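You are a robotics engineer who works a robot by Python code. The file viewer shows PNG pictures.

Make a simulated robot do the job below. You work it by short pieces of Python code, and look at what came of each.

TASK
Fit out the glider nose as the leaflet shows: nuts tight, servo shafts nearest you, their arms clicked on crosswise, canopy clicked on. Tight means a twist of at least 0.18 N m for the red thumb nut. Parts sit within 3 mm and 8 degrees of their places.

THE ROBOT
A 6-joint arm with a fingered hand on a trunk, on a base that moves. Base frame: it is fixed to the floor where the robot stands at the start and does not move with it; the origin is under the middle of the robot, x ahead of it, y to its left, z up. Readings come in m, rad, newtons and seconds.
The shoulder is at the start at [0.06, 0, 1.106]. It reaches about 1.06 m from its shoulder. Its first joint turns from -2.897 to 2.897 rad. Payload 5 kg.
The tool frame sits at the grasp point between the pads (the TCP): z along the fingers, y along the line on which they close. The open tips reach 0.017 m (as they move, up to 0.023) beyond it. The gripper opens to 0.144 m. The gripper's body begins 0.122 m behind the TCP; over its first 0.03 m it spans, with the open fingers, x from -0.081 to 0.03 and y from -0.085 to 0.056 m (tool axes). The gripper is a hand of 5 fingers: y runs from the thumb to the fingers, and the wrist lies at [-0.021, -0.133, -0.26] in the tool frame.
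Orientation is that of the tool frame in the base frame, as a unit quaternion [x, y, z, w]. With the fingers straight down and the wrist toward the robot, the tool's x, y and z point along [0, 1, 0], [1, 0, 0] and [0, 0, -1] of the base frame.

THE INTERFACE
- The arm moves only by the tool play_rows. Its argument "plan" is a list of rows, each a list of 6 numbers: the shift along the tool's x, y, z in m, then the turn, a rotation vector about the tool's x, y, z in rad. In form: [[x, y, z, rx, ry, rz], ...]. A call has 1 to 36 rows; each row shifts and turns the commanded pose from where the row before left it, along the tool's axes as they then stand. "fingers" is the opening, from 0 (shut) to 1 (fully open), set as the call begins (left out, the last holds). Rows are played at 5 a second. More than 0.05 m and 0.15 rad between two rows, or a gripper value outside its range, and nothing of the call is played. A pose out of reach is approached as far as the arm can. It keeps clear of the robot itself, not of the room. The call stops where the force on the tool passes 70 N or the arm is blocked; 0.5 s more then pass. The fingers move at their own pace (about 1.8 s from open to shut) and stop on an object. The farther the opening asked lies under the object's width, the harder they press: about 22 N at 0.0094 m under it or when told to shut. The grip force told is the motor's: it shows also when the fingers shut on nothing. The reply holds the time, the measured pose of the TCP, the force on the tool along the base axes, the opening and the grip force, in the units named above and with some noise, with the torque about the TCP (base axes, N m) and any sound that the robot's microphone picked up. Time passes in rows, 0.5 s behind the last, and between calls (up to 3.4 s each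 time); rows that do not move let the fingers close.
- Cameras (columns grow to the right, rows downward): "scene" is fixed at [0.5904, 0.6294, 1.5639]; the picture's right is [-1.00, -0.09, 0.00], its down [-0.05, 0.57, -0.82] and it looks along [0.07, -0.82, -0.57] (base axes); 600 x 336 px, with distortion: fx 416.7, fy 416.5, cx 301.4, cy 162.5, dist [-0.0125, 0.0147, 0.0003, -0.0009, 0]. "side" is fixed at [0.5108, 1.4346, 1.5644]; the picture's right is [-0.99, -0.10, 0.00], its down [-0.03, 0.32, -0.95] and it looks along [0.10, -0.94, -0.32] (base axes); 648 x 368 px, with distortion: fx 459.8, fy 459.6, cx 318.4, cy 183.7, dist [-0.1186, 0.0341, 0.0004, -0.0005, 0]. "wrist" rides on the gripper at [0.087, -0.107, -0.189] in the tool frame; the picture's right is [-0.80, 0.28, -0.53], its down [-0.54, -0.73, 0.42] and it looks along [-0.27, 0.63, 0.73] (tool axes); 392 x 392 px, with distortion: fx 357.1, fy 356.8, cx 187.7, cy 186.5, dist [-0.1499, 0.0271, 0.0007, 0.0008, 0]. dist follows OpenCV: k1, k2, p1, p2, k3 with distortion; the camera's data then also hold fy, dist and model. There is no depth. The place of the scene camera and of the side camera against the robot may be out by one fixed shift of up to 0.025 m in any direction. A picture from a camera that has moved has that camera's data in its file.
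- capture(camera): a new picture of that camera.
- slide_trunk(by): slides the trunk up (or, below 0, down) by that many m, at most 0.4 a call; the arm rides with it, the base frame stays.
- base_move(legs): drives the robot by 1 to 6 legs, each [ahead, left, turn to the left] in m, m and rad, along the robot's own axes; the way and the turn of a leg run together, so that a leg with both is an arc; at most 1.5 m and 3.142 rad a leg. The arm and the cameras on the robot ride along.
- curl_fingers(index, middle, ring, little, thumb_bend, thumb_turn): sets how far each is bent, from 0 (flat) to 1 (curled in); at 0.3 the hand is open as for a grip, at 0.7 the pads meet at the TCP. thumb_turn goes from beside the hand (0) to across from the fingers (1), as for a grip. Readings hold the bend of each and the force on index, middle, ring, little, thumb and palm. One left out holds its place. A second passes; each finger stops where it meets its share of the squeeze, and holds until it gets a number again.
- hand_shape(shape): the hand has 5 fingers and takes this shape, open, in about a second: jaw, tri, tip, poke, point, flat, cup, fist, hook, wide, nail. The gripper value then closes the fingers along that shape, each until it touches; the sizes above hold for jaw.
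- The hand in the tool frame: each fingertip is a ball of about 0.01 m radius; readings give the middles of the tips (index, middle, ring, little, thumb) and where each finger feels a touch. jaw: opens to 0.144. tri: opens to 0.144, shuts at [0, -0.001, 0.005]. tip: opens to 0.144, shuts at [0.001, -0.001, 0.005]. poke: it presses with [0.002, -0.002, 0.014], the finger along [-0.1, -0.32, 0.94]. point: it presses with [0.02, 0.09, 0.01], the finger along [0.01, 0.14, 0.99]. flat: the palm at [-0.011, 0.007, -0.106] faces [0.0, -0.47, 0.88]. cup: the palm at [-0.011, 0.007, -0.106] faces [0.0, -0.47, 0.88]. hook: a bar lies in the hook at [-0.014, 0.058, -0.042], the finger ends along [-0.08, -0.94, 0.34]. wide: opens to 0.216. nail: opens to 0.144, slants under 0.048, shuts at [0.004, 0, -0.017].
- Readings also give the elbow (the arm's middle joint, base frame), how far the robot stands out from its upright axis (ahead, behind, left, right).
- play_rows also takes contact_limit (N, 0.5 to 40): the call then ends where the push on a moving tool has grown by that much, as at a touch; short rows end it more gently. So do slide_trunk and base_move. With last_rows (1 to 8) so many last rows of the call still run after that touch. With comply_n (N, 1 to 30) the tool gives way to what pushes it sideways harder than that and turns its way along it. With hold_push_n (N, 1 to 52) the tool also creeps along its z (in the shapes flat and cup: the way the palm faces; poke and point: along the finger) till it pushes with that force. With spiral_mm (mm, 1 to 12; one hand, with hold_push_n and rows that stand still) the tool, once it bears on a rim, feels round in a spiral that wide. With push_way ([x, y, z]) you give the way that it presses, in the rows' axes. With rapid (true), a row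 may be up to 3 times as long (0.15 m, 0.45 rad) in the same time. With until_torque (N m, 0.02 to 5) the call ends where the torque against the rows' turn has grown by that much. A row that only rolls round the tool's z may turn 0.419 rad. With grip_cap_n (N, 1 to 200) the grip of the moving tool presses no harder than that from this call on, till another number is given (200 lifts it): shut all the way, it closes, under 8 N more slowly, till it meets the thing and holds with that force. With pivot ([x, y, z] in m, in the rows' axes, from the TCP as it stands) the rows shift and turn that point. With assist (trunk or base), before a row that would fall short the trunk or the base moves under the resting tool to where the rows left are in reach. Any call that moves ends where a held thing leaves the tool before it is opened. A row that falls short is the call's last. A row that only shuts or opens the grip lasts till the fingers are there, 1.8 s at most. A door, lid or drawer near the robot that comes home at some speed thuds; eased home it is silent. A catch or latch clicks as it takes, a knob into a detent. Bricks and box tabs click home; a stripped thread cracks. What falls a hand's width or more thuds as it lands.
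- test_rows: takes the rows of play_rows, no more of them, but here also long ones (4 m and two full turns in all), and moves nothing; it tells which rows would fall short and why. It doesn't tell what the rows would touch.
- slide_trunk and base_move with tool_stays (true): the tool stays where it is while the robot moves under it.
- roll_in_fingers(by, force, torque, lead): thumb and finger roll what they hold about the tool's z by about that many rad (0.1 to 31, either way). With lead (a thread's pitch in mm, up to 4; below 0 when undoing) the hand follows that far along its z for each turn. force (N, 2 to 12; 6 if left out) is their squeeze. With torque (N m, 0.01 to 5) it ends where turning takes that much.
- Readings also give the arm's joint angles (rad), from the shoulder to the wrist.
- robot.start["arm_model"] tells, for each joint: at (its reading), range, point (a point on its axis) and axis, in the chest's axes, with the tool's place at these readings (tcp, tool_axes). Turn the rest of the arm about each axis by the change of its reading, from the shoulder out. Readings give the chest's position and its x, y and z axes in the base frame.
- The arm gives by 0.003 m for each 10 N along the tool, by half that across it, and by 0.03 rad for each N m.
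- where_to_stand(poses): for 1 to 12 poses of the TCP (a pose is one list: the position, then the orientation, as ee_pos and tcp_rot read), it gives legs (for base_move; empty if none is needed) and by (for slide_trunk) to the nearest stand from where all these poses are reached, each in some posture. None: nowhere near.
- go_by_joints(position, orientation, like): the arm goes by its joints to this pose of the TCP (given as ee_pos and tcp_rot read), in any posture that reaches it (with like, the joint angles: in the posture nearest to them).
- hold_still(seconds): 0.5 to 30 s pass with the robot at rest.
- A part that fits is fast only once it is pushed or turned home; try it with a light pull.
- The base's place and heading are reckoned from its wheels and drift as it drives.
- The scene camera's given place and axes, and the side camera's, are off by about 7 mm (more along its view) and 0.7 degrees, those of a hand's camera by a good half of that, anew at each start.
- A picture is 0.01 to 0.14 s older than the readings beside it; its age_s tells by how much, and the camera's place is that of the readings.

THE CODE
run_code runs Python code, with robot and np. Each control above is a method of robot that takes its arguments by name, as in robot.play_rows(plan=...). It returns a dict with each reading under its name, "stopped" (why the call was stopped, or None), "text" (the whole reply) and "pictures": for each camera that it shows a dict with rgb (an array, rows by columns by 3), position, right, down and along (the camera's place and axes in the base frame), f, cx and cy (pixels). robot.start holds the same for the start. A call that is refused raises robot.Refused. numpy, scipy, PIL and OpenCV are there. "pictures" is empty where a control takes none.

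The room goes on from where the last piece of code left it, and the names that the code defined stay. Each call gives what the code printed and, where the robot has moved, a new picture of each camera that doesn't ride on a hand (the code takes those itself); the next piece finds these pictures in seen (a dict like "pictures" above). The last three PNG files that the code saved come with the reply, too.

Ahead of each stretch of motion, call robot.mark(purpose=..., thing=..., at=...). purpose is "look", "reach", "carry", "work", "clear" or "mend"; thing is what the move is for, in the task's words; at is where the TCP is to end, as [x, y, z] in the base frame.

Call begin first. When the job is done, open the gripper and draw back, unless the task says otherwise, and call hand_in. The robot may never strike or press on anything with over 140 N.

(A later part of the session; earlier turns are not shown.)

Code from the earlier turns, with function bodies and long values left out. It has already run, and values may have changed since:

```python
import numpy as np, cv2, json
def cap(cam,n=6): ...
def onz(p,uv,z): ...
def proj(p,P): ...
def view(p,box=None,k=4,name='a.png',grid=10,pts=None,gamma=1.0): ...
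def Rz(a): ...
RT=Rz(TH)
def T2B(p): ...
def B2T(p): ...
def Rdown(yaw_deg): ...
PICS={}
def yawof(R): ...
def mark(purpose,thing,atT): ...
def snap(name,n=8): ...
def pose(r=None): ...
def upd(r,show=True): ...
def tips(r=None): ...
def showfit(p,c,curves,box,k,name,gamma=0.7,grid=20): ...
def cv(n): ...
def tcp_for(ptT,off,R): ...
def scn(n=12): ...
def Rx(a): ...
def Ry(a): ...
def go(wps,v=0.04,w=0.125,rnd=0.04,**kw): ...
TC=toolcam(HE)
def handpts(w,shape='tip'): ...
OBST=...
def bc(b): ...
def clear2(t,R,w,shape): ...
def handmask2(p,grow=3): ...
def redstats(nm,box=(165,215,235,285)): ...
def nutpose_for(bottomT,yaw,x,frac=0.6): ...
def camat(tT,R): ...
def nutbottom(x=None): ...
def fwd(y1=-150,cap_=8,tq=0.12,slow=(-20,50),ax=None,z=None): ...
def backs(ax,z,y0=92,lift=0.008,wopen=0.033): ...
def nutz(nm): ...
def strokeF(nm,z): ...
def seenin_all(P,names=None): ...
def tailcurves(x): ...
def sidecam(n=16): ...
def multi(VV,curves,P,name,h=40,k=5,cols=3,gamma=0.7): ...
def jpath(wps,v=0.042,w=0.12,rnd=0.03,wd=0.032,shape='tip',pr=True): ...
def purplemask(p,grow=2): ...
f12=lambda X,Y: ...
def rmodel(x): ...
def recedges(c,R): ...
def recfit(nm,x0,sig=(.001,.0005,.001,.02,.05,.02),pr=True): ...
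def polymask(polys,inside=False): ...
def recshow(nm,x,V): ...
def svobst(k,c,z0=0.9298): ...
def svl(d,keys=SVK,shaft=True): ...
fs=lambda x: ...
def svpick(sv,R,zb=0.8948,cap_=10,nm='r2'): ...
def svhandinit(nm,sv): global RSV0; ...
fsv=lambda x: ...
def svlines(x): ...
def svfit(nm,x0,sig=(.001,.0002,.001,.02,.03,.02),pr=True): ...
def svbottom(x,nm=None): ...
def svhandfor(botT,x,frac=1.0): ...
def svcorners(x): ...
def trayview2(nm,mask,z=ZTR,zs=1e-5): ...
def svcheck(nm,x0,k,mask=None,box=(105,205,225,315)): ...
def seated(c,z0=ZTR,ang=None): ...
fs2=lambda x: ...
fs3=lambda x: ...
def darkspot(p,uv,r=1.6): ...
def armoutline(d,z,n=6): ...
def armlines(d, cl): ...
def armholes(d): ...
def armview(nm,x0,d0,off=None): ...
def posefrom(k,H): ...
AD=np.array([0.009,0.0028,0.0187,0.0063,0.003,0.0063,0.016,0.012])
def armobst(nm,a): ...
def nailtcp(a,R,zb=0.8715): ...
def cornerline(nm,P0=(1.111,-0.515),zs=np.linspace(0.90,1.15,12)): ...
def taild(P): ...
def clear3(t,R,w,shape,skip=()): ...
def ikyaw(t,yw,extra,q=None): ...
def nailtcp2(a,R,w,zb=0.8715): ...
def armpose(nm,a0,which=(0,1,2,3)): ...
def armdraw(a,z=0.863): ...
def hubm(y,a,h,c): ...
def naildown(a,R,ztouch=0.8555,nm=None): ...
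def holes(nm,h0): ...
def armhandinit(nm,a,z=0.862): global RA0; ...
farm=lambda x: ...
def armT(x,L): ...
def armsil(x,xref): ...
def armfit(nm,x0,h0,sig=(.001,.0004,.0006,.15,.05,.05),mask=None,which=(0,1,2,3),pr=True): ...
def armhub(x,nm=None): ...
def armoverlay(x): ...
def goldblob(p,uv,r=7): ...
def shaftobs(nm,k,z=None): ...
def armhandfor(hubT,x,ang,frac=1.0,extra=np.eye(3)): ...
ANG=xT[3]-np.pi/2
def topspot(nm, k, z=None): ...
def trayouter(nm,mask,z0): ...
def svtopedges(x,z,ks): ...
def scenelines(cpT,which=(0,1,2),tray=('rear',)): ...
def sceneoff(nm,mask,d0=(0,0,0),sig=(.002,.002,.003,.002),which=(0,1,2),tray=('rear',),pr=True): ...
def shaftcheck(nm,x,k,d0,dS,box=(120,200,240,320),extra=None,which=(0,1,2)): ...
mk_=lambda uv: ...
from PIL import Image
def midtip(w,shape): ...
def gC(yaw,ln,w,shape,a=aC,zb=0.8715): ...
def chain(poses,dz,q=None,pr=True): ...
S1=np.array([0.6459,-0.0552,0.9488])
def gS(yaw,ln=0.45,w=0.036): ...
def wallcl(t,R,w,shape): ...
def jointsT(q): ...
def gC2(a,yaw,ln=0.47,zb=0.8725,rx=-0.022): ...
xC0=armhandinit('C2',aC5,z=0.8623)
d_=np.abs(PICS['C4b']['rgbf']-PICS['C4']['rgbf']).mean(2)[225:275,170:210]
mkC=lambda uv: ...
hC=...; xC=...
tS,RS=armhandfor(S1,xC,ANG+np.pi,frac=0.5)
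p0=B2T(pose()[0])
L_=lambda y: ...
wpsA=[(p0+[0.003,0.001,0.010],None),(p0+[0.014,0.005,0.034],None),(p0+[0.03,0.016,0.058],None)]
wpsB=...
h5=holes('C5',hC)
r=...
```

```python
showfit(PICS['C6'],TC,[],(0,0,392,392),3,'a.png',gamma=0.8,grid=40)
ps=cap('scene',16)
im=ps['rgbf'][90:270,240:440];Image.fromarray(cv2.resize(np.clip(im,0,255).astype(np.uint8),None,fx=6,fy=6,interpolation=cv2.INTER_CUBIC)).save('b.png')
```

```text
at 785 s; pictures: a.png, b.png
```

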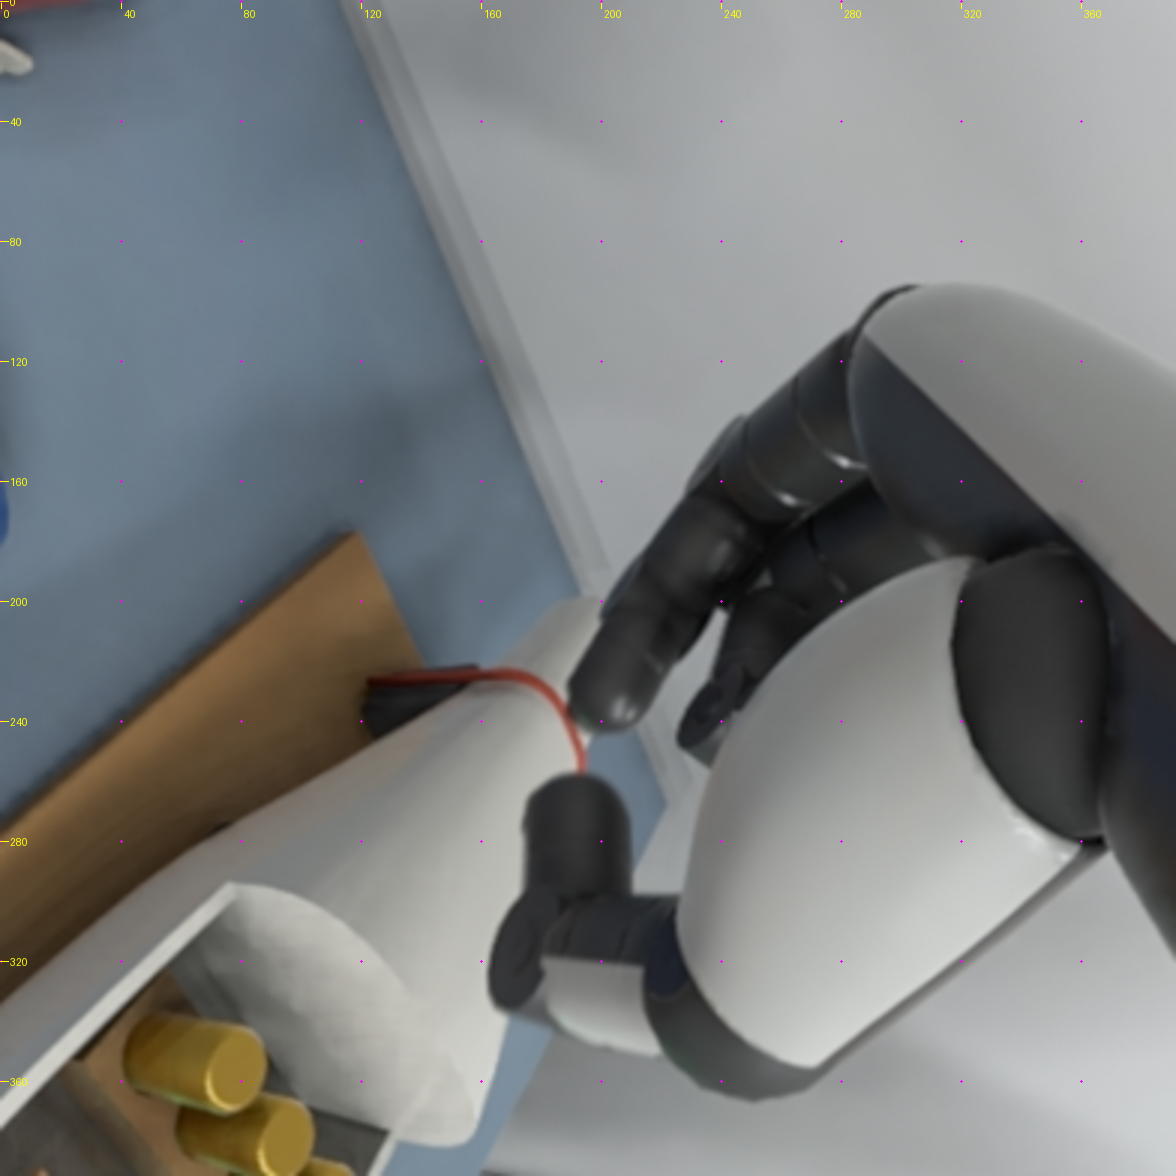

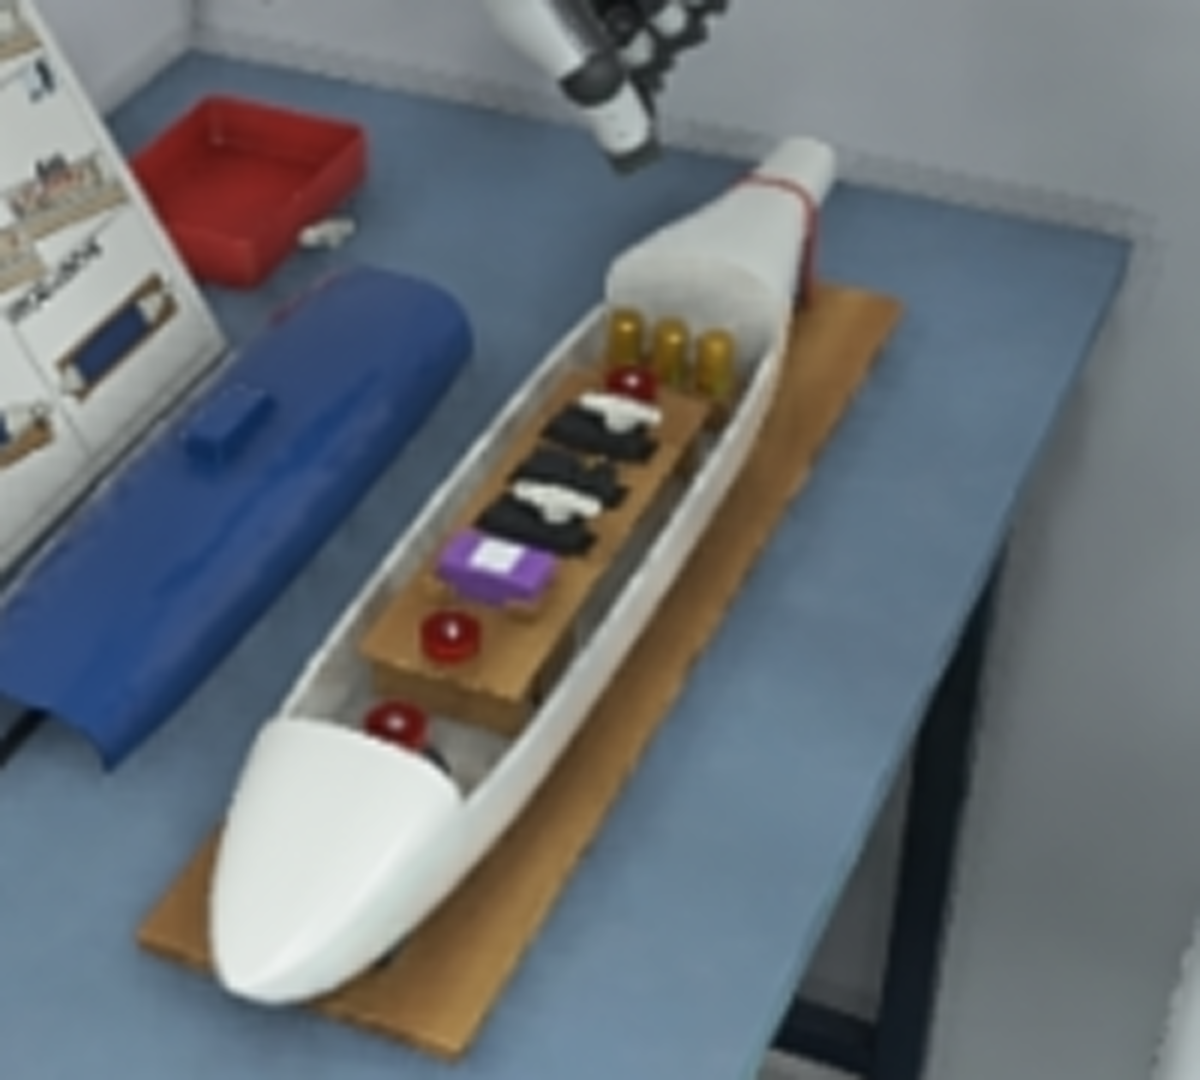

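```python
S=scn(24);c=cv('C6')
print(B2T(onz(S,[294,128.5],0.868)),B2T(onz(c,[4,19],0.868)),B2T(onz(c,[10,21],0.868)))
view(S,(275,112,315,145),20,'a.png',grid=5,gamma=0.8)
snap('C6b',24);view(PICS['C6b'],(0,0,50,50),16,'b.png',grid=5,gamma=0.8)
print(B2T(onz(S,[288.5,126.5],0.863)),B2T(onz(S,[299,121],0.863)),B2T(onz(S,[281,137.5],0.863)))
```

```text
[ 0.9065 -0.306   0.868 ] [ 0.9033 -0.3182  0.868 ] [ 0.9007 -0.3234  0.868 ]
[ 0.9344 -0.3184  0.863 ] [ 0.9184 -0.3684  0.863 ] [ 0.9232 -0.2427  0.863 ]
at 785 s; pictures: a.png, b.png
```

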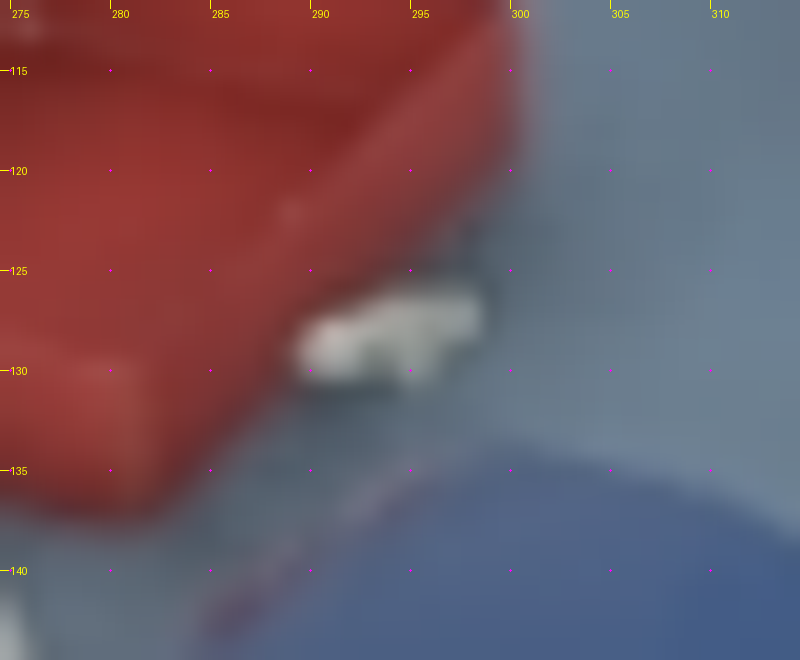

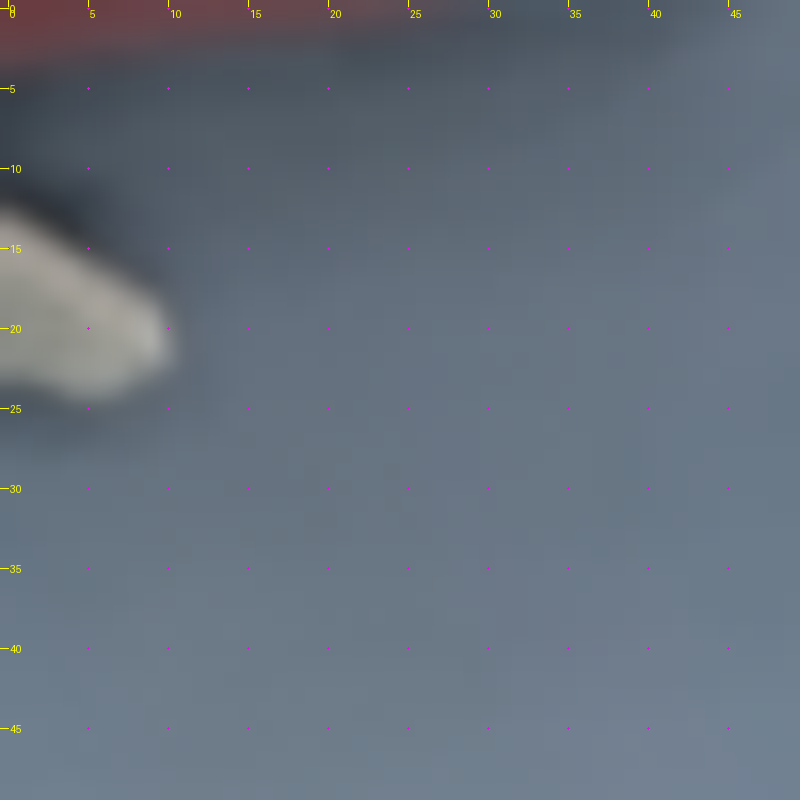

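```python
print([B2T(onz(S,q_,0.869)) for q_ in ([290.3,129],[297.8,127.2],[295,129.5])])
OBST['A0']=(np.array([0.6466,-0.0935,0.945]),np.array([0.019,0.0063,0.0080]),0)
for shape,w in (('nail',0.008),('nail',0.016),('tip',0.010),('tip',0.018)):
    X,rad,nm=handpts(w,shape);print(shape,w,[(n_,x_.round(4).tolist()) for n_,x_ in zip(nm,X) if n_ in('idx1','th1')])
    for rx in (-0.12,-0.06,-0.03,0,0.03,0.06,0.12):
        R=Rdown(-90)@Rx(rx);t=tcp_for([S1[0],S1[1],0.9438+0.0100],midtip(w,shape),R)
        print('  ',rx,[c_ for c_ in clear3(t,R,w,shape) if c_[1] not in('S1s',)][:4])
```

```text
[array([ 0.9157, -0.2963,  0.869 ]), array([ 0.8978, -0.3177,  0.869 ]), array([ 0.8995, -0.2997,  0.869 ])]
nail 0.008 [('idx1', [0.002, 0.014, -0.016]), ('idx1', [0.0027, 0.0207, -0.02]), ('idx1', [0.0033, 0.0273, -0.024]), ('idx1', [0.004, 0.034, -0.028]), ('th1', [0.003, -0.014, -0.018]), ('th1', [0.003, -0.0243, -0.0207]), ('th1', [0.003, -0.0347, -0.0233]), ('th1', [0.003, -0.045, -0.026])]
   -0.12 [(-9, 'A2', 'th1'), (-5, 'S2s', 'th1'), (2, 'S1', 'th1'), (2, 'S2', 'th1')]
   -0.06 [(-7, 'A2', 'th1'), (-3, 'S2s', 'th1'), (1, 'A0', 'idx1'), (2, 'S1', 'idx1')]
   -0.03 [(-6, 'A2', 'th1'), (-2, 'S2s', 'th1'), (0, 'A0', 'idx1'), (1, 'S1', 'idx1')]
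   0 [(-5, 'A2', 'th1'), (-1, 'A0', 'idx1'), (-1, 'S2s', 'th1'), (1, 'S1', 'idx1')]
   0.03 [(-4, 'A2', 'th1'), (-1, 'A0', 'idx1'), (0, 'S2s', 'th1'), (1, 'S1', 'idx1')]
   0.06 [(-3, 'A2', 'th1'), (-2, 'A0', 'idx1'), (0, 'S1', 'idx1'), (1, 'S2s', 'th1')]
   0.12 [(-4, 'A0', 'idx1'), (-1, 'A2', 'th1'), (-1, 'S1', 'idx1'), (1, 'S0s', 'idx1')]
nail 0.016 [('idx1', [0.002, 0.018, -0.016]), ('idx1', [0.0027, 0.0247, -0.02]), ('idx1', [0.0033, 0.0313, -0.024]), ('idx1', [0.004, 0.038, -0.028]), ('th1', [0.003, -0.018, -0.018]), ('th1', [0.003, -0.0283, -0.0207]), ('th1', [0.003, -0.0387, -0.0233]), ('th1', [0.003, -0.049, -0.026])]
   -0.12 [(-9, 'A2', 'th1'), (-6, 'S2s', 'th1'), (1, 'A0', 'idx1'), (1, 'S2', 'th1')]
   -0.06 [(-7, 'A2', 'th1'), (-3, 'S2s', 'th1'), (-1, 'A0', 'idx1'), (3, 'S2', 'th1')]
   -0.03 [(-6, 'A2', 'th1'), (-2, 'S2s', 'th1'), (-1, 'A0', 'idx1'), (3, 'S0s', 'idx1')]
   0 [(-5, 'A2', 'th1'), (-2, 'A0', 'idx1'), (-1, 'S2s', 'th1'), (2, 'S0s', 'idx1')]
   0.03 [(-5, 'A2', 'th1'), (-3, 'A0', 'idx1'), (0, 'S2s', 'th1'), (1, 'S0s', 'idx1')]
   0.06 [(-4, 'A0', 'idx1'), (-4, 'A2', 'th1'), (0, 'S0s', 'idx1'), (0, 'S2s', 'th1')]
   0.12 [(-6, 'A0', 'idx1'), (-2, 'A2', 'th1'), (-1, 'S0s', 'idx1'), (1, 'S1', 'idx1')]
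tip 0.01 [('idx1', [0.0, 0.015, 0.005]), ('idx1', [0.001, 0.02, -0.002]), ('idx1', [0.002, 0.025, -0.009]), ('idx1', [0.003, 0.03, -0.016]), ('th1', [0.0, -0.015, 0.004]), ('th1', [0.0, -0.0195, -0.004]), ('th1', [0.0, -0.024, -0.012]), ('th1', [0.0, -0.0285, -0.02])]
   -0.12 [(2, 'S1', 'th1'), (3, 'A2', 'th1'), (6, 'A0', 'idx1'), (6, 'S2', 'th1')]
   -0.06 [(3, 'A2', 'th1'), (3, 'S1', 'idx1'), (5, 'A0', 'idx1'), (7, 'S2', 'th1')]
   -0.03 [(2, 'S1', 'idx1'), (4, 'A2', 'th1'), (5, 'A0', 'idx1'), (7, 'S2', 'th1')]
   0 [(2, 'S1', 'idx1'), (4, 'A0', 'idx1'), (5, 'A2', 'th1'), (7, 'S2', 'th1')]
   0.03 [(1, 'S1', 'idx1'), (4, 'A0', 'idx1'), (5, 'A2', 'th1'), (8, 'S0', 'idx1')]
   0.06 [(1, 'S1', 'idx1'), (3, 'A0', 'idx1'), (6, 'A2', 'th1'), (8, 'S0', 'idx1')]
   0.12 [(0, 'S1', 'idx1'), (3, 'A0', 'idx1'), (7, 'A2', 'th1'), (7, 'S0', 'idx1')]
tip 0.018 [('idx1', [0.0, 0.019, 0.005]), ('idx1', [0.001, 0.0237, -0.002]), ('idx1', [0.002, 0.0285, -0.009]), ('idx1', [0.003, 0.0332, -0.016]), ('th1', [0.0, -0.019, 0.004]), ('th1', [0.0, -0.0234, -0.004]), ('th1', [0.0, -0.0277, -0.012]), ('th1', [0.0, -0.0321, -0.02])]
   -0.12 [(-1, 'A2', 'th1'), (3, 'A0', 'idx1'), (3, 'S2', 'th1'), (3, 'S2s', 'th1')]
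   -0.06 [(0, 'A2', 'th1'), (2, 'A0', 'idx1'), (4, 'S2', 'th1'), (4, 'S2s', 'th1')]
   -0.03 [(1, 'A2', 'th1'), (2, 'A0', 'idx1'), (4, 'S1', 'idx1'), (4, 'S2', 'th1')]
   0 [(1, 'A0', 'idx1'), (2, 'A2', 'th1'), (4, 'S1', 'idx1'), (5, 'S0', 'idx1')]
   0.03 [(1, 'A0', 'idx1'), (2, 'A2', 'th1'), (4, 'S1', 'idx1'), (5, 'S0', 'idx1')]
   0.06 [(0, 'A0', 'idx1'), (3, 'A2', 'th1'), (3, 'S1', 'idx1'), (5, 'S0', 'idx1')]
   0.12 [(-1, 'A0', 'idx1'), (2, 'S1', 'idx1'), (3, 'A2', 'th1'), (4, 'S0', 'idx1')]
at 785 s; pictures: none, as the robot has not moved
```

```python
for t,R in [([0.875,-0.31,0.915],Rdown(-45)),([0.88,-0.31,0.925],Rdown(-45)),([0.88,-0.31,0.925],Rdown(-60)),([0.88,-0.305,0.925],Rdown(-45)@Ry(0.15))]:
    print(t,clear2(t,R,0.016,'nail')[:4],clear2(t,R,0.016,'tip')[:3],proj(TC,((T2B([0.907,-0.307,0.869])-T2B(t))@R)[None]))
wps=[([0.80,-0.30,0.975],Rdown(-56)@Ry(-0.15)),([0.875,-0.31,0.92],Rdown(-45))]
jpath(wps,v=0.035,w=0.1,rnd=0.04,wd=0.016,shape='nail')
```

```text
[0.875, -0.31, 0.915] [(33, 'redbox', 'idx1'), (38, 'canopy', 'th1'), (65, 'canopy2', 'th1'), (83, 'table', 'curl')] [(21, 'redbox', 'idx1'), (46, 'canopy', 'th1'), (75, 'canopy2', 'th1')] [[138.9209 237.3348]]
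[0.88, -0.31, 0.925] [(38, 'redbox', 'idx1'), (46, 'canopy', 'th1'), (74, 'canopy2', 'th1'), (93, 'table', 'curl')] [(22, 'redbox', 'idx1'), (50, 'canopy', 'th1'), (83, 'canopy2', 'th1')] [[135.5916 246.8894]]
[0.88, -0.31, 0.925] [(40, 'redbox', 'idx1'), (42, 'canopy', 'th1'), (78, 'canopy2', 'th1'), (93, 'table', 'curl')] [(25, 'redbox', 'idx1'), (47, 'canopy', 'th1'), (85, 'canopy2', 'th1')] [[129.0204 250.8162]]
[0.88, -0.305, 0.925] [(39, 'redbox', 'idx1'), (45, 'canopy', 'th1'), (72, 'canopy2', 'th1'), (90, 'table', 'curl')] [(22, 'redbox', 'idx1'), (46, 'canopy', 'th1'), (80, 'canopy2', 'th1')] [[148.1962 251.3708]]
[ 0.7091 -0.2649  0.9891] -70 [ 0.11  0.25  1.73 -1.26  1.56  0.79] 0.08 [(37, 'hoodR1', 'th1'), (52, 'hoodR2', 'idx1')]
[ 0.7345 -0.2747  0.9851] -66 [ 0.14  0.25  1.73 -1.19  1.41  0.81] 0.15 [(43, 'hoodR1', 'th1'), (63, 'hoodR2', 'th1')]
[ 0.7599 -0.2845  0.9812] -62 [ 0.18  0.25  1.72 -1.11  1.25  0.81] 0.15 [(52, 'hoodR1', 'th1'), (75, 'hoodR2', 'th1')]
[ 0.7861 -0.2941  0.976 ] -58 [ 0.22  0.26  1.71 -1.02  1.1   0.8 ] 0.16 [(65, 'hoodR1', 'th1'), (86, 'canopy', 'th1')]
[ 0.8134 -0.3011  0.9637] -54 [ 0.26  0.29  1.69 -0.93  0.95  0.79] 0.15 [(75, 'canopy', 'th1'), (80, 'hoodR1', 'th1')]
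[ 0.8423 -0.3056  0.944 ] -50 [ 0.29  0.35  1.67 -0.83  0.8   0.75] 0.15 [(58, 'canopy', 'th1'), (76, 'canopy2', 'th1')]
[ 0.8648 -0.3086  0.9274] -46 [ 0.31  0.4   1.64 -0.74  0.7   0.7 ] 0.11 [(46, 'canopy', 'th1'), (49, 'redbox', 'idx1')]
[ 0.875 -0.31   0.92 ] -45 [ 0.32  0.42  1.63 -0.69  0.65  0.67] 0.05 [(37, 'redbox', 'idx1'), (42, 'canopy', 'th1')]
max dq 0.16 min q2 0.25 [(37, 'hoodR1', 'th1'), (37, 'redbox', 'idx1'), (42, 'canopy', 'th1'), (52, 'hoodR2', 'idx1'), (66, 'slug1', 'th1')] (True, 'every row is in reach\n')
at 785 s; pictures: scene, side
```

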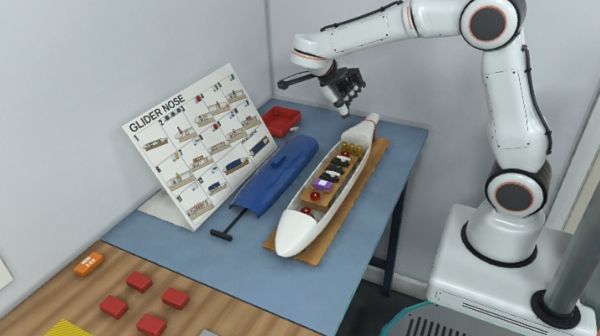

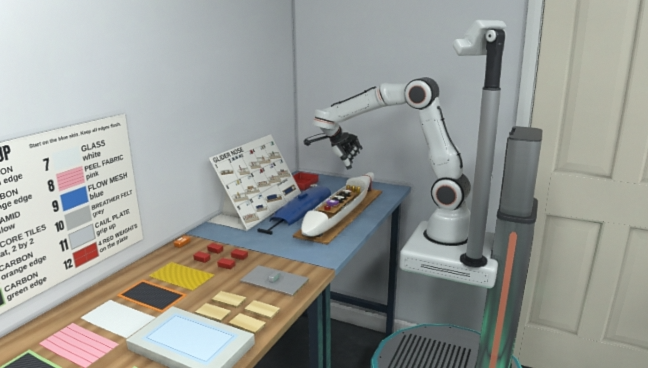

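```python
p0,R0=pose();print(clear2(B2T(p0),R0,0.144,'tip')[:4])
mark('mend','servo arm',[0.875,-0.31,0.925])
assert clear2(B2T(p0),R0,0.144,'tip')[0][0]>12
r=upd(robot.hand_shape(shape='tip'))
wps=[([0.80,-0.30,0.98],Rdown(-56)@Ry(-0.15)),([0.875,-0.31,0.925],Rdown(-45))]
r=go(wps,v=0.03,w=0.09,rnd=0.04,fingers=0.02/0.144);tips();snap('D0',12)
view(PICS['D0'],None,3,'a.png',grid=40,gamma=0.8)
view(PICS['D0'],(90,200,190,290),10,'b.png',grid=10,gamma=0.8)
```

```text
[(31, 'hoodR1', 'th1'), (36, 'slug1', 'th1'), (37, 'hoodR2', 'idx1'), (37, 'slug2', 'th1')]
t786.2 T [ 0.694  -0.2602  0.9909] yaw -72.3 z [-0.429 -0.153] F [ 0.9  0.  -0.1] Tq [0.   0.04 0.01] w 0.1307 gf 0.1 ff [0.0, 0.0, 0.1, 0.1, 0.0, 0.1] 
t788.6 T [ 0.8747 -0.3126  0.9249] yaw -45.2 z [ 0.    -0.004] F [-0.3 -0.9 -0.1] Tq [ 0.    0.02 -0.05] w 0.0203 gf 0.1 ff [0.0, 0.1, 0.1, 0.0, 0.0, 0.0] 
tips [0.0005, 0.0206, 0.0058] [0.0, -0.0244, 0.0051] mid [-0.0113, -0.0058, -0.0668]
at 789 s; pictures: scene, side, a.png, b.png
```

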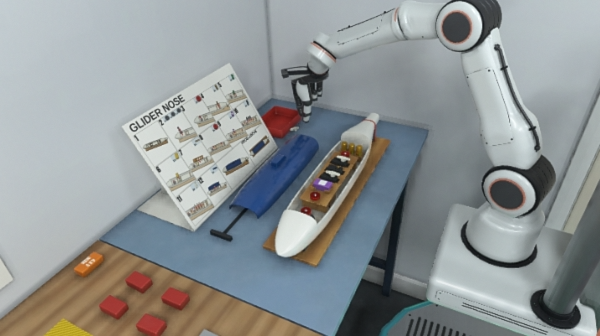

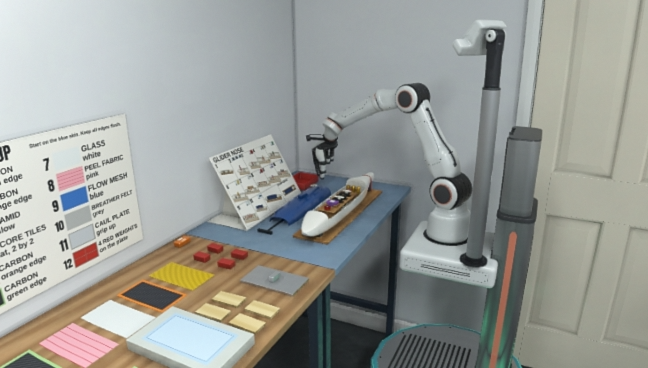

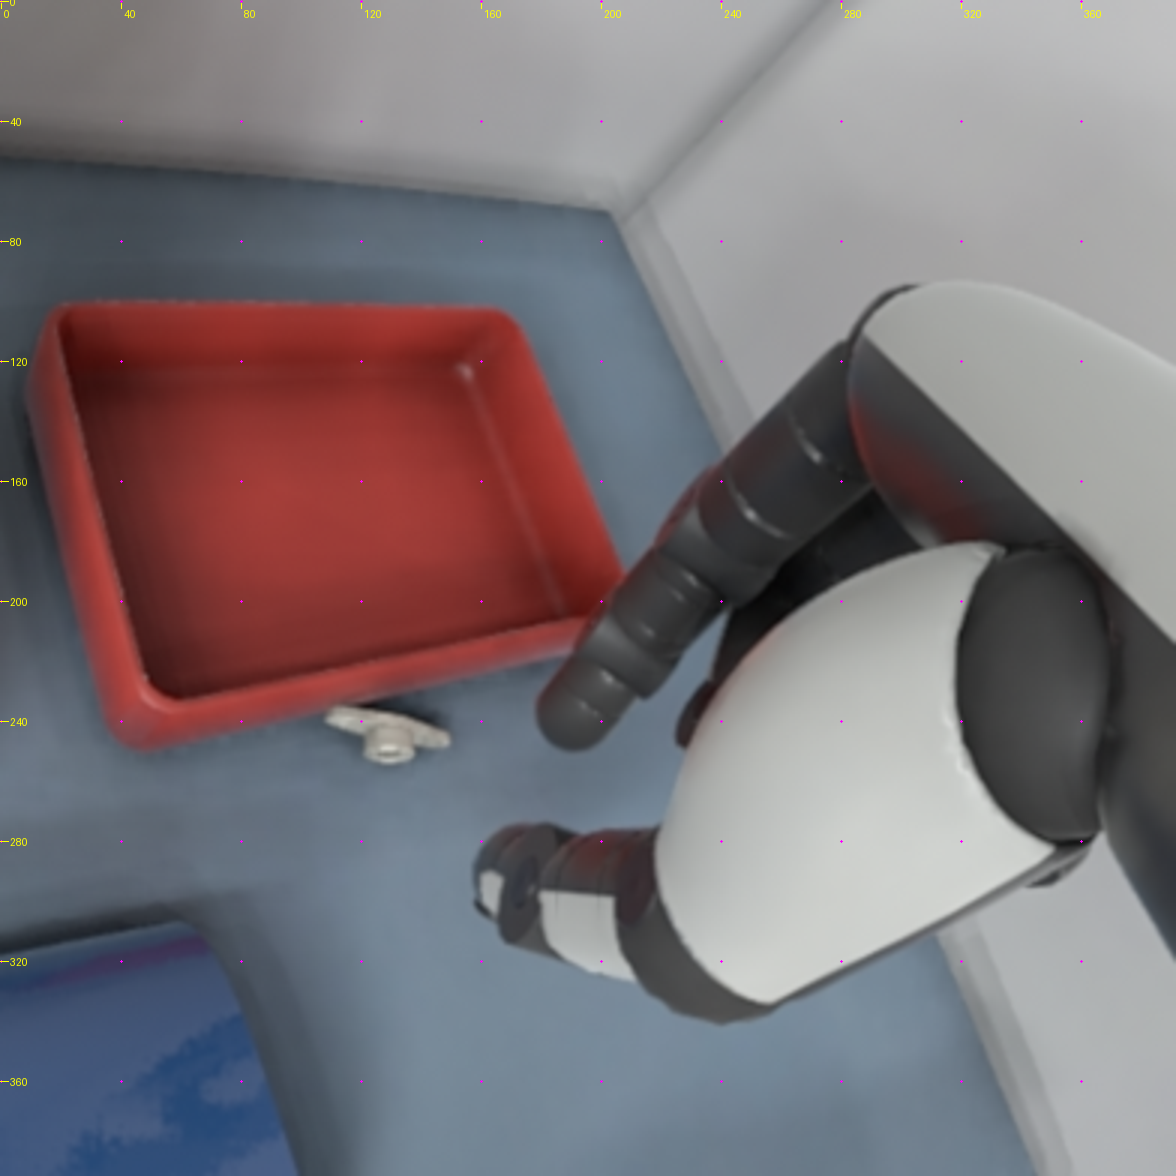

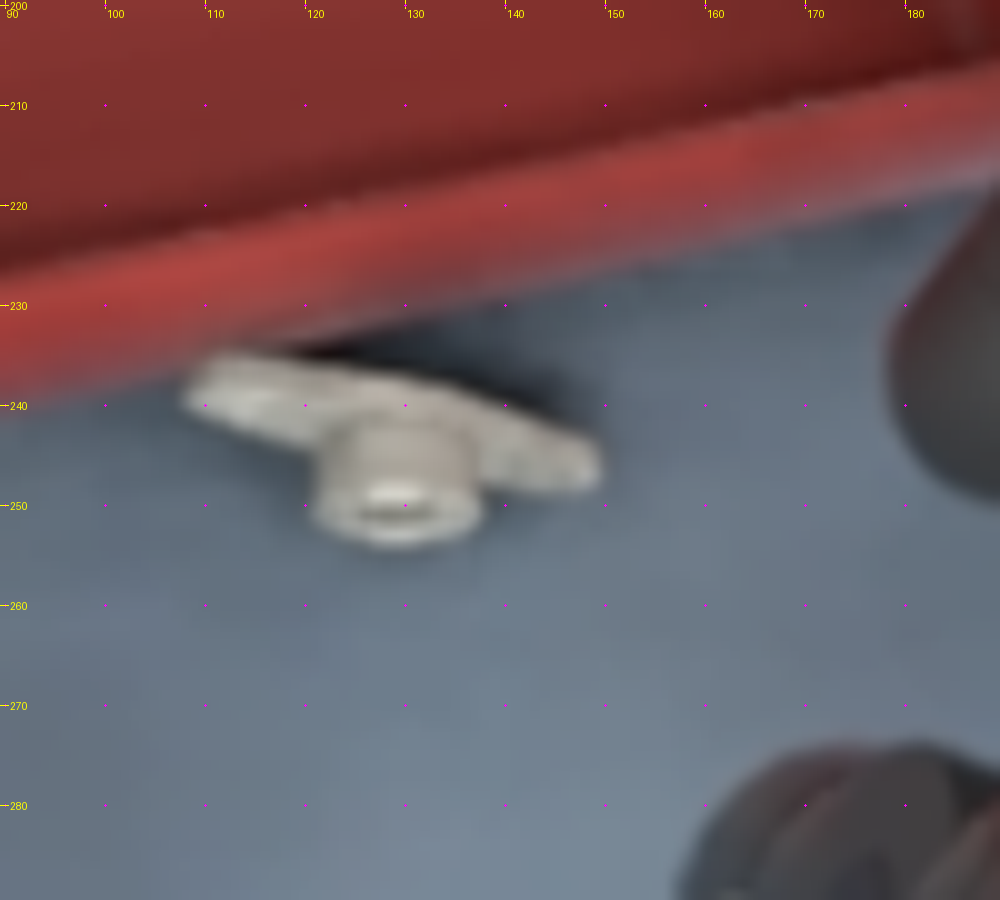

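```python
print(AD)
c=cv('D0')
# solid model of the arm: local x long axis, y across, z from hub bottom (0) to plate top (H)
def armmesh():
    H,tp,L,Wd,We,rh=AD[:6]
    poly=np.array([[L,We],[L,-We],[0,-Wd],[-L,-We],[-L,We],[0,Wd]])
    plate=np.vstack([np.c_[poly,np.full(6,H)],np.c_[poly,np.full(6,H-tp)]])
    t=np.arange(24)*np.pi/12;cc=np.c_[np.cos(t),np.sin(t)]*rh
    hub=np.vstack([np.c_[cc,np.zeros(24)],np.c_[cc,np.full(24,H-tp)]])
    return plate,hub
PL,HB=armmesh()
def sidepose(x,z0=0.863):
    # x: u,v of the plate-top centre axis point, direction of long axis, tilt about the hub axis
    R=Rz(x[2])@Rx(-np.pi/2)@Rz(x[3]);return np.array([x[0],x[1],z0+AD[5]]),R
def armworld(x,z0=0.863):
    o,R=sidepose(x,z0);f=lambda P:(P-[0,0,AD[0]/2])@R.T+o;return f(PL),f(HB)
def silimg(c,parts,box,k=6):
    m=np.zeros(((box[3]-box[1])*k,(box[2]-box[0])*k),np.uint8)
    for P in parts:
        q=(proj(c,P@RT.T)-box[:2]+0.5)*k-0.5;cv2.fillConvexPoly(m,(cv2.convexHull(q.astype(np.float32))[:,0]*16).round().astype(np.int32),255,cv2.LINE_AA,4)
    return cv2.GaussianBlur(cv2.resize(m.astype(np.float32)/255,(box[2]-box[0],box[3]-box[1]),interpolation=cv2.INTER_AREA),(0,0),0.7)
def whiteness(nm,box):
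    im=PICS[nm]['rgbf'][box[1]:box[3],box[0]:box[2]];w=np.minimum(im[...,0],im[...,1]);return w
box=(100,226,158,262);wh=whiteness('D0',box);print(np.percentile(wh,[10,50,70,80,90,99]))
tgt=np.clip((wh-88)/(140-88),0,1)
print(B2T(onz(c,[129,244],0.869)),[B2T(onz(c,q_,0.869)) for q_ in([109,237.5],[149,246])])
from scipy.optimize import minimize
best=None
for tl_ in (-0.17,0,0.17):
  for an in (np.radians(65),np.radians(245)):
    x0=np.r_[B2T(onz(c,[129,244],0.869))[:2],an,tl_]
    f=lambda y:((silimg(c,armworld(x0+y*[.001,.001,.05,.05]),box)-tgt)**2).sum()
    s=minimize(f,np.zeros(4),method='Nelder-Mead',options=dict(initial_simplex=np.vstack([np.zeros(4),np.eye(4)]),xatol=.02,fatol=.01));x=x0+s.x*[.001,.001,.05,.05];print(s.fun,x,np.degrees(x[2:]))
    if best is None or s.fun<best[0]: best=(s.fun,x)
xs=best[1];pl,hb=armworld(xs)
showfit(PICS['D0'],c,[pl@RT.T,hb@RT.T],(95,220,165,270),14,'a.png',gamma=0.8)
print('box foot',[B2T(onz(c,q_,0.863)) for q_ in([95,239.5],[130,230.7],[180,218.5])],'rim',[B2T(onz(c,q_,0.898)) for q_ in([95,227],[130,219],[180,207.5])])
```

```text
[0.0087 0.0028 0.0187 0.0063 0.003  0.0064 0.016  0.012 ]
[ 47.5     75.9167  85.65    97.55   138.9667 164.9492]
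[ 0.9054 -0.305   0.869 ] [array([ 0.9145, -0.29  ,  0.869 ]), array([ 0.8995, -0.3222,  0.869 ])]
162.42190551757812 [ 0.9084 -0.3068  1.2257 -0.3125] [ 70.2286 -17.9048]
20.164405822753906 [ 0.9035 -0.3049  4.3733  0.2951] [250.5689  16.9067]
162.34091186523438 [ 0.9082 -0.3068  1.228  -0.3227] [ 70.3572 -18.4909]
38.263771057128906 [ 0.9036 -0.305   4.2947  0.0627] [246.0679   3.5932]
162.2664337158203 [ 0.9083 -0.3068  1.2314 -0.327 ] [ 70.5552 -18.7338]
20.166183471679688 [ 0.9035 -0.3049  4.3758  0.2983] [250.7125  17.0935]
box foot [array([ 0.9168, -0.2808,  0.863 ]), array([ 0.9173, -0.3135,  0.863 ]), array([ 0.9176, -0.3683,  0.863 ])] rim [array([ 0.9175, -0.2678,  0.898 ]), array([ 0.9179, -0.2964,  0.898 ]), array([ 0.9186, -0.3447,  0.898 ])]
at 789 s; pictures: a.png
```

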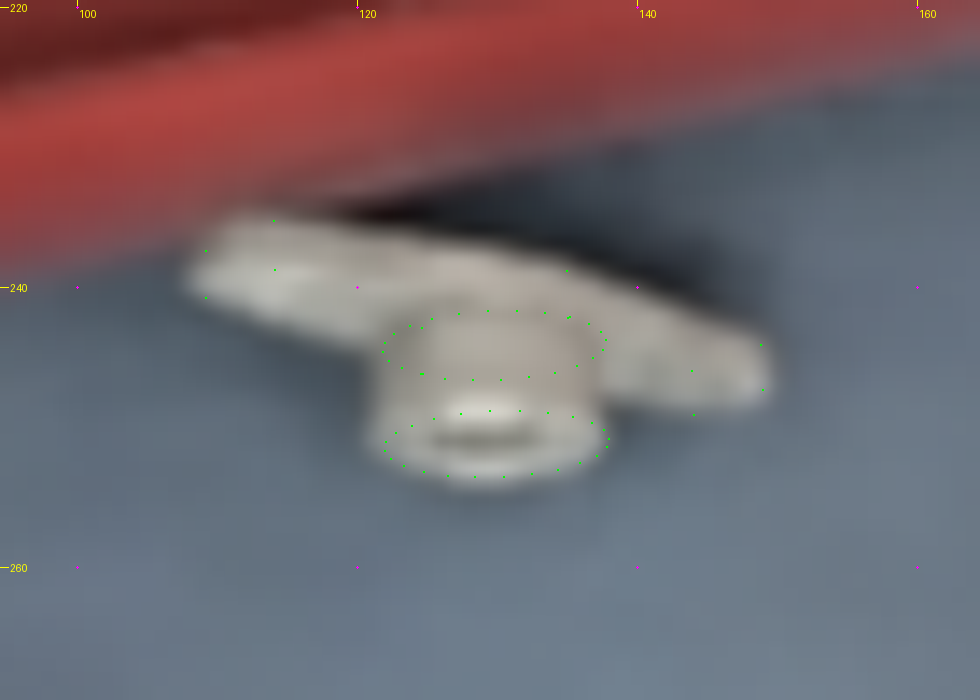

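```python
import re,ast
def touches(r):
    m=re.search(r'touch: (\[.*\])',r['text'])
    if not m: return None
    return ast.literal_eval(re.sub(r'(?<=[\[ ])-(?=[,\]])','None',m.group(1)))
seen_=set()
for n,p in PICS.items():
    r_=p.get('r')
    if not r_ or r_['t'] in seen_: continue
    seen_.add(r_['t']);T_=touches(r_)
    if not T_: continue
    for i in (0,4):
        if T_[i] is not None:
            d_=(np.array(T_[i])-r_['fingertips'][i])*1000
            if d_[2]>7.5: print(n,r_['shape'],i,d_.round(1),np.linalg.norm(d_).round(1),'w',r_['grip_width'],'z',round(r_['ee_pos'][2],4),'ff',r_['finger forces'][i],r_['fingertips'][i])
```

```text
a4 tip 0 [ 5.4  2.8 13.2] 14.5 w 0.0585 z 0.878 ff 0.6 [-0.0004, 0.0391, 0.0056]
a9 nail 0 [ 5.  -3.8 12. ] 13.5 w 0.0519 z 0.8592 ff 3.6 [0.0008, 0.0367, -0.0124]
a9 nail 4 [-6.   5.9 13. ] 15.5 w 0.0519 z 0.8592 ff 0.4 [0.0021, -0.0376, -0.0145]
a11 nail 0 [ 1.4 -5.6 10.1] 11.6 w 0.0355 z 0.8645 ff 2.3 [0.0027, 0.0282, -0.0163]
a11 nail 4 [-1.9  8.3 11.3] 14.1 w 0.0355 z 0.8645 ff 2.4 [0.0026, -0.0302, -0.0178]
a12 nail 0 [ 1.9 -6.1 10.2] 12.0 w 0.0353 z 0.9003 ff 5.4 [0.0027, 0.0282, -0.0163]
a12 nail 4 [-0.7  6.2 11.5] 13.1 w 0.0353 z 0.9003 ff 5.3 [0.0017, -0.0289, -0.0185]
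g1 nail 0 [ 1.1 -6.3 10.1] 12.0 w 0.0353 z 1.0155 ff 5.1 [0.0027, 0.0282, -0.0163]
g1 nail 4 [-0.7  6.3 10.8] 12.5 w 0.0353 z 1.0155 ff 5.4 [0.0017, -0.0289, -0.0185]
g2 nail 0 [ 0.8 -6.7 10.8] 12.7 w 0.0353 z 1.0031 ff 5.1 [0.0027, 0.0282, -0.0163]
g2 nail 4 [-0.8  7.  11.8] 13.7 w 0.0353 z 1.0031 ff 5.2 [0.0017, -0.0289, -0.0185]
g3 nail 0 [ 1.6 -6.4 10.2] 12.1 w 0.0353 z 1.001 ff 5.1 [0.0027, 0.0282, -0.0163]
g3 nail 4 [ 0.1  7.  11.4] 13.4 w 0.0353 z 1.001 ff 5.1 [0.0017, -0.0289, -0.0185]
g4 nail 0 [ 1.8 -5.6 10.5] 12.0 w 0.0353 z 0.9874 ff 5.1 [0.0027, 0.0282, -0.0163]
g4 nail 4 [-1.1  6.8 11.3] 13.2 w 0.0353 z 0.9874 ff 5.1 [0.0017, -0.0289, -0.0185]
g5 nail 0 [ 1.1 -6.3 10.1] 12.0 w 0.0353 z 0.9431 ff 4.9 [0.0027, 0.0282, -0.0163]
g5 nail 4 [-0.5  6.7 12.2] 13.9 w 0.0353 z 0.9431 ff 5.1 [0.0017, -0.0289, -0.0185]
g6 nail 0 [ 1.6 -6.  10.6] 12.3 w 0.0351 z 0.9179 ff 4.6 [0.0027, 0.0282, -0.0163]
g6 nail 4 [-1.   8.  10.4] 13.2 w 0.0351 z 0.9179 ff 5.5 [0.0008, -0.0292, -0.0176]
m2 nail 0 [-2.3 -6.   9.4] 11.4 w 0.0265 z 0.8841 ff 3.2 [0.0032, 0.0231, -0.0158]
m2 nail 4 [ 0.5  5.5 10.4] 11.8 w 0.0265 z 0.8841 ff 3.1 [0.004, -0.025, -0.0172]
m3 nail 0 [-3.7 -5.5  9. ] 11.2 w 0.0266 z 0.942 ff 4.6 [0.0045, 0.023, -0.0157]
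m3 nail 4 [ 1.9  6.2 10.6] 12.4 w 0.0266 z 0.942 ff 4.4 [0.004, -0.025, -0.0172]
m4 nail 0 [-1.7 -5.7 10.1] 11.7 w 0.0261 z 0.9192 ff 5.3 [0.003, 0.0229, -0.0162]
m4 nail 4 [ 1.7  6.2 10. ] 11.9 w 0.0261 z 0.9192 ff 5.0 [0.004, -0.025, -0.0172]
s2 nail 4 [-2.8  7.4 10.5] 13.1 w 0.0187 z 0.8838 ff 5.2 [0.0033, -0.0237, -0.0186]
s3 nail 4 [-3.1  8.6  9.7] 13.3 w 0.018 z 0.9407 ff 5.2 [0.0036, -0.0238, -0.0171]
s4 nail 4 [-3.6  8.8 10.1] 13.9 w 0.018 z 0.9273 ff 5.7 [0.0036, -0.0238, -0.0171]
s5 nail 4 [-5.2  7.9 10.3] 14.0 w 0.018 z 0.9214 ff 4.6 [0.0038, -0.0219, -0.018]
e2 nail 4 [ 7.2 -1.3 13.3] 15.2 w 0.0628 z 0.871 ff 1.3 [0.0005, -0.042, -0.0042]
f2 nail 0 [ 1.8 -3.2  7.7] 8.5 w 0.0554 z 0.8624 ff 2.0 [0.0008, 0.0363, -0.0091]
h2 nail 0 [ 4.6 -5.1 11. ] 13.0 w 0.0396 z 0.8552 ff 3.4 [0.0028, 0.0305, -0.0162]
h3 nail 0 [-5.5 -5.5  8.5] 11.5 w 0.033 z 0.864 ff 5.3 [0.0024, 0.0262, -0.0158]
h3 nail 4 [-6.   8.  10.9] 14.8 w 0.033 z 0.864 ff 5.3 [0.0032, -0.0296, -0.0183]
h5 nail 0 [-6.5 -6.5  7.8] 12.1 w 0.033 z 0.9368 ff 5.3 [0.0024, 0.0262, -0.0158]
h5 nail 4 [-5.7  8.7 11.5] 15.5 w 0.033 z 0.9368 ff 5.5 [0.0032, -0.0296, -0.0183]
h7 nail 0 [-6.9 -5.8  8.6] 12.5 w 0.033 z 0.9367 ff 5.4 [0.0024, 0.0262, -0.0158]
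h7 nail 4 [-5.2  9.1 11.7] 15.7 w 0.033 z 0.9367 ff 5.8 [0.0032, -0.0296, -0.0183]
h8 nail 0 [-6.9 -7.2  8.9] 13.4 w 0.033 z 0.9348 ff 5.0 [0.0024, 0.0262, -0.0158]
h8 nail 4 [-0.4  6.9  9.1] 11.4 w 0.033 z 0.9348 ff 7.9 [0.0046, -0.0279, -0.0181]
h9 nail 0 [-6.7 -7.2  8.9] 13.3 w 0.0329 z 0.9376 ff 5.3 [0.0024, 0.0262, -0.0158]
h9 nail 4 [-0.9  7.3  9.2] 11.8 w 0.0329 z 0.9376 ff 8.4 [0.0046, -0.0279, -0.0181]
h10 nail 0 [-6.8 -7.3  9.3] 13.6 w 0.0323 z 0.9324 ff 5.8 [0.0024, 0.0262, -0.0158]
h10 nail 4 [0.  7.7 8.7] 11.6 w 0.0323 z 0.9324 ff 9.2 [0.0025, -0.0287, -0.0176]
h11 nail 0 [-6.8 -7.1  8.6] 13.1 w 0.0318 z 0.9268 ff 6.3 [0.0024, 0.0262, -0.0158]
h11 nail 4 [0.3 7.4 8.7] 11.4 w 0.0318 z 0.9268 ff 9.6 [0.0025, -0.0287, -0.0176]
o3 nail 4 [-7.3 -2.8 11.7] 14.1 w 0.0267 z 0.8549 ff 1.5 [0.0032, -0.0239, -0.0181]
p5 tip 4 [ 6.7 -6.6 12.8] 15.9 w 0.0364 z 0.9439 ff 1.5 [-0.0002, -0.0254, 0.0039]
p12 tip 0 [-1.9 -1.2 10.8] 11.0 w 0.0149 z 0.9503 ff 31.0 [0.0031, 0.0105, 0.0025]
p12 tip 4 [-0.5 -2.1 13.3] 13.5 w 0.0149 z 0.9503 ff 15.5 [-0.0059, -0.0125, 0.0005]
x2 nail 0 [ 4.5 -6.  11.1] 13.4 w 0.0227 z 0.8539 ff 0.6 [0.0043, 0.0217, -0.0161]
x2 nail 4 [-0.3 -2.3 10.5] 10.8 w 0.0227 z 0.8539 ff 1.4 [0.0027, -0.0212, -0.0181]
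B1 nail 0 [ 4.5 -4.9 11. ] 12.9 w 0.0227 z 0.8553 ff 2.9 [0.004, 0.0209, -0.0156]
C2 nail 4 [ 8.2  6.7 10.8] 15.1 w 0.0439 z 0.8595 ff 0.6 [0.0019, -0.0342, -0.0178]
at 789 s; pictures: none, as the robot has not moved
```

```python
RP=Rdown(-5)@Rx(-0.12)
wps=[([0.85,-0.312,0.94],Rdown(-28)@Rx(-0.05)),([0.812,-0.312,0.935],RP)]
jpath(wps,v=0.03,w=0.11,rnd=0.02,wd=0.02,shape='tip',pr=False);print(clear2([0.812,-0.312,0.935],RP,0.144,'tip')[:4])
mark('mend','servo arm',[0.812,-0.312,0.935])
r=go(wps,v=0.03,w=0.11,rnd=0.02)
r=upd(robot.hand_shape(shape='point'));print(r['fingertips'],r['bend'],r['joint angles'])
snap('D1',12);view(PICS['D1'],None,3,'a.png',grid=40,gamma=0.8)
```

```text
max dq 0.38 min q2 0.25 [(30, 'redbox', 'idx1'), (53, 'canopy', 'th1'), (54, 'hoodR1', 'th3'), (66, 'hoodR2', 'th3'), (72, 'canopy2', 'th1')] (True, 'every row is in reach\n')
[(19, 'hoodR1', 'th1'), (23, 'hoodR2', 'th1'), (37, 'redbox', 'idx1'), (40, 'board', 'th1')]
t790.6 T [ 0.8113 -0.3113  0.9362] yaw -5.0 z [ 0.12  -0.011] F [ 0.6 -1.   0.2] Tq [0.02 0.01 0.  ] w 0.0187 gf 0.1 ff [0.0, 0.1, 0.0, 0.1, 0.0, 0.1] 
t792.2 T [ 0.8109 -0.3111  0.9359] yaw -5.2 z [ 0.118 -0.01 ] F [-0.9 -0.9  0. ] Tq [-0.02  0.   -0.01] w 0.0 gf 0.0 ff [0.0, 0.1, 0.0, 0.0, 0.0, 0.0] 
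[[0.0207, 0.0906, -0.0012], [-0.0144, -0.0112, -0.0754], [-0.0361, -0.0143, -0.086], [-0.0536, -0.0159, -0.0878], [0.025, 0.0475, -0.039]] [0.27, 0.97, 0.99, 0.96, 1.0, 0.63] [0.567, 0.248, 0.0, 1.876, 0.702, 0.517, -1.271]
at 792 s; pictures: scene, side, a.png
```

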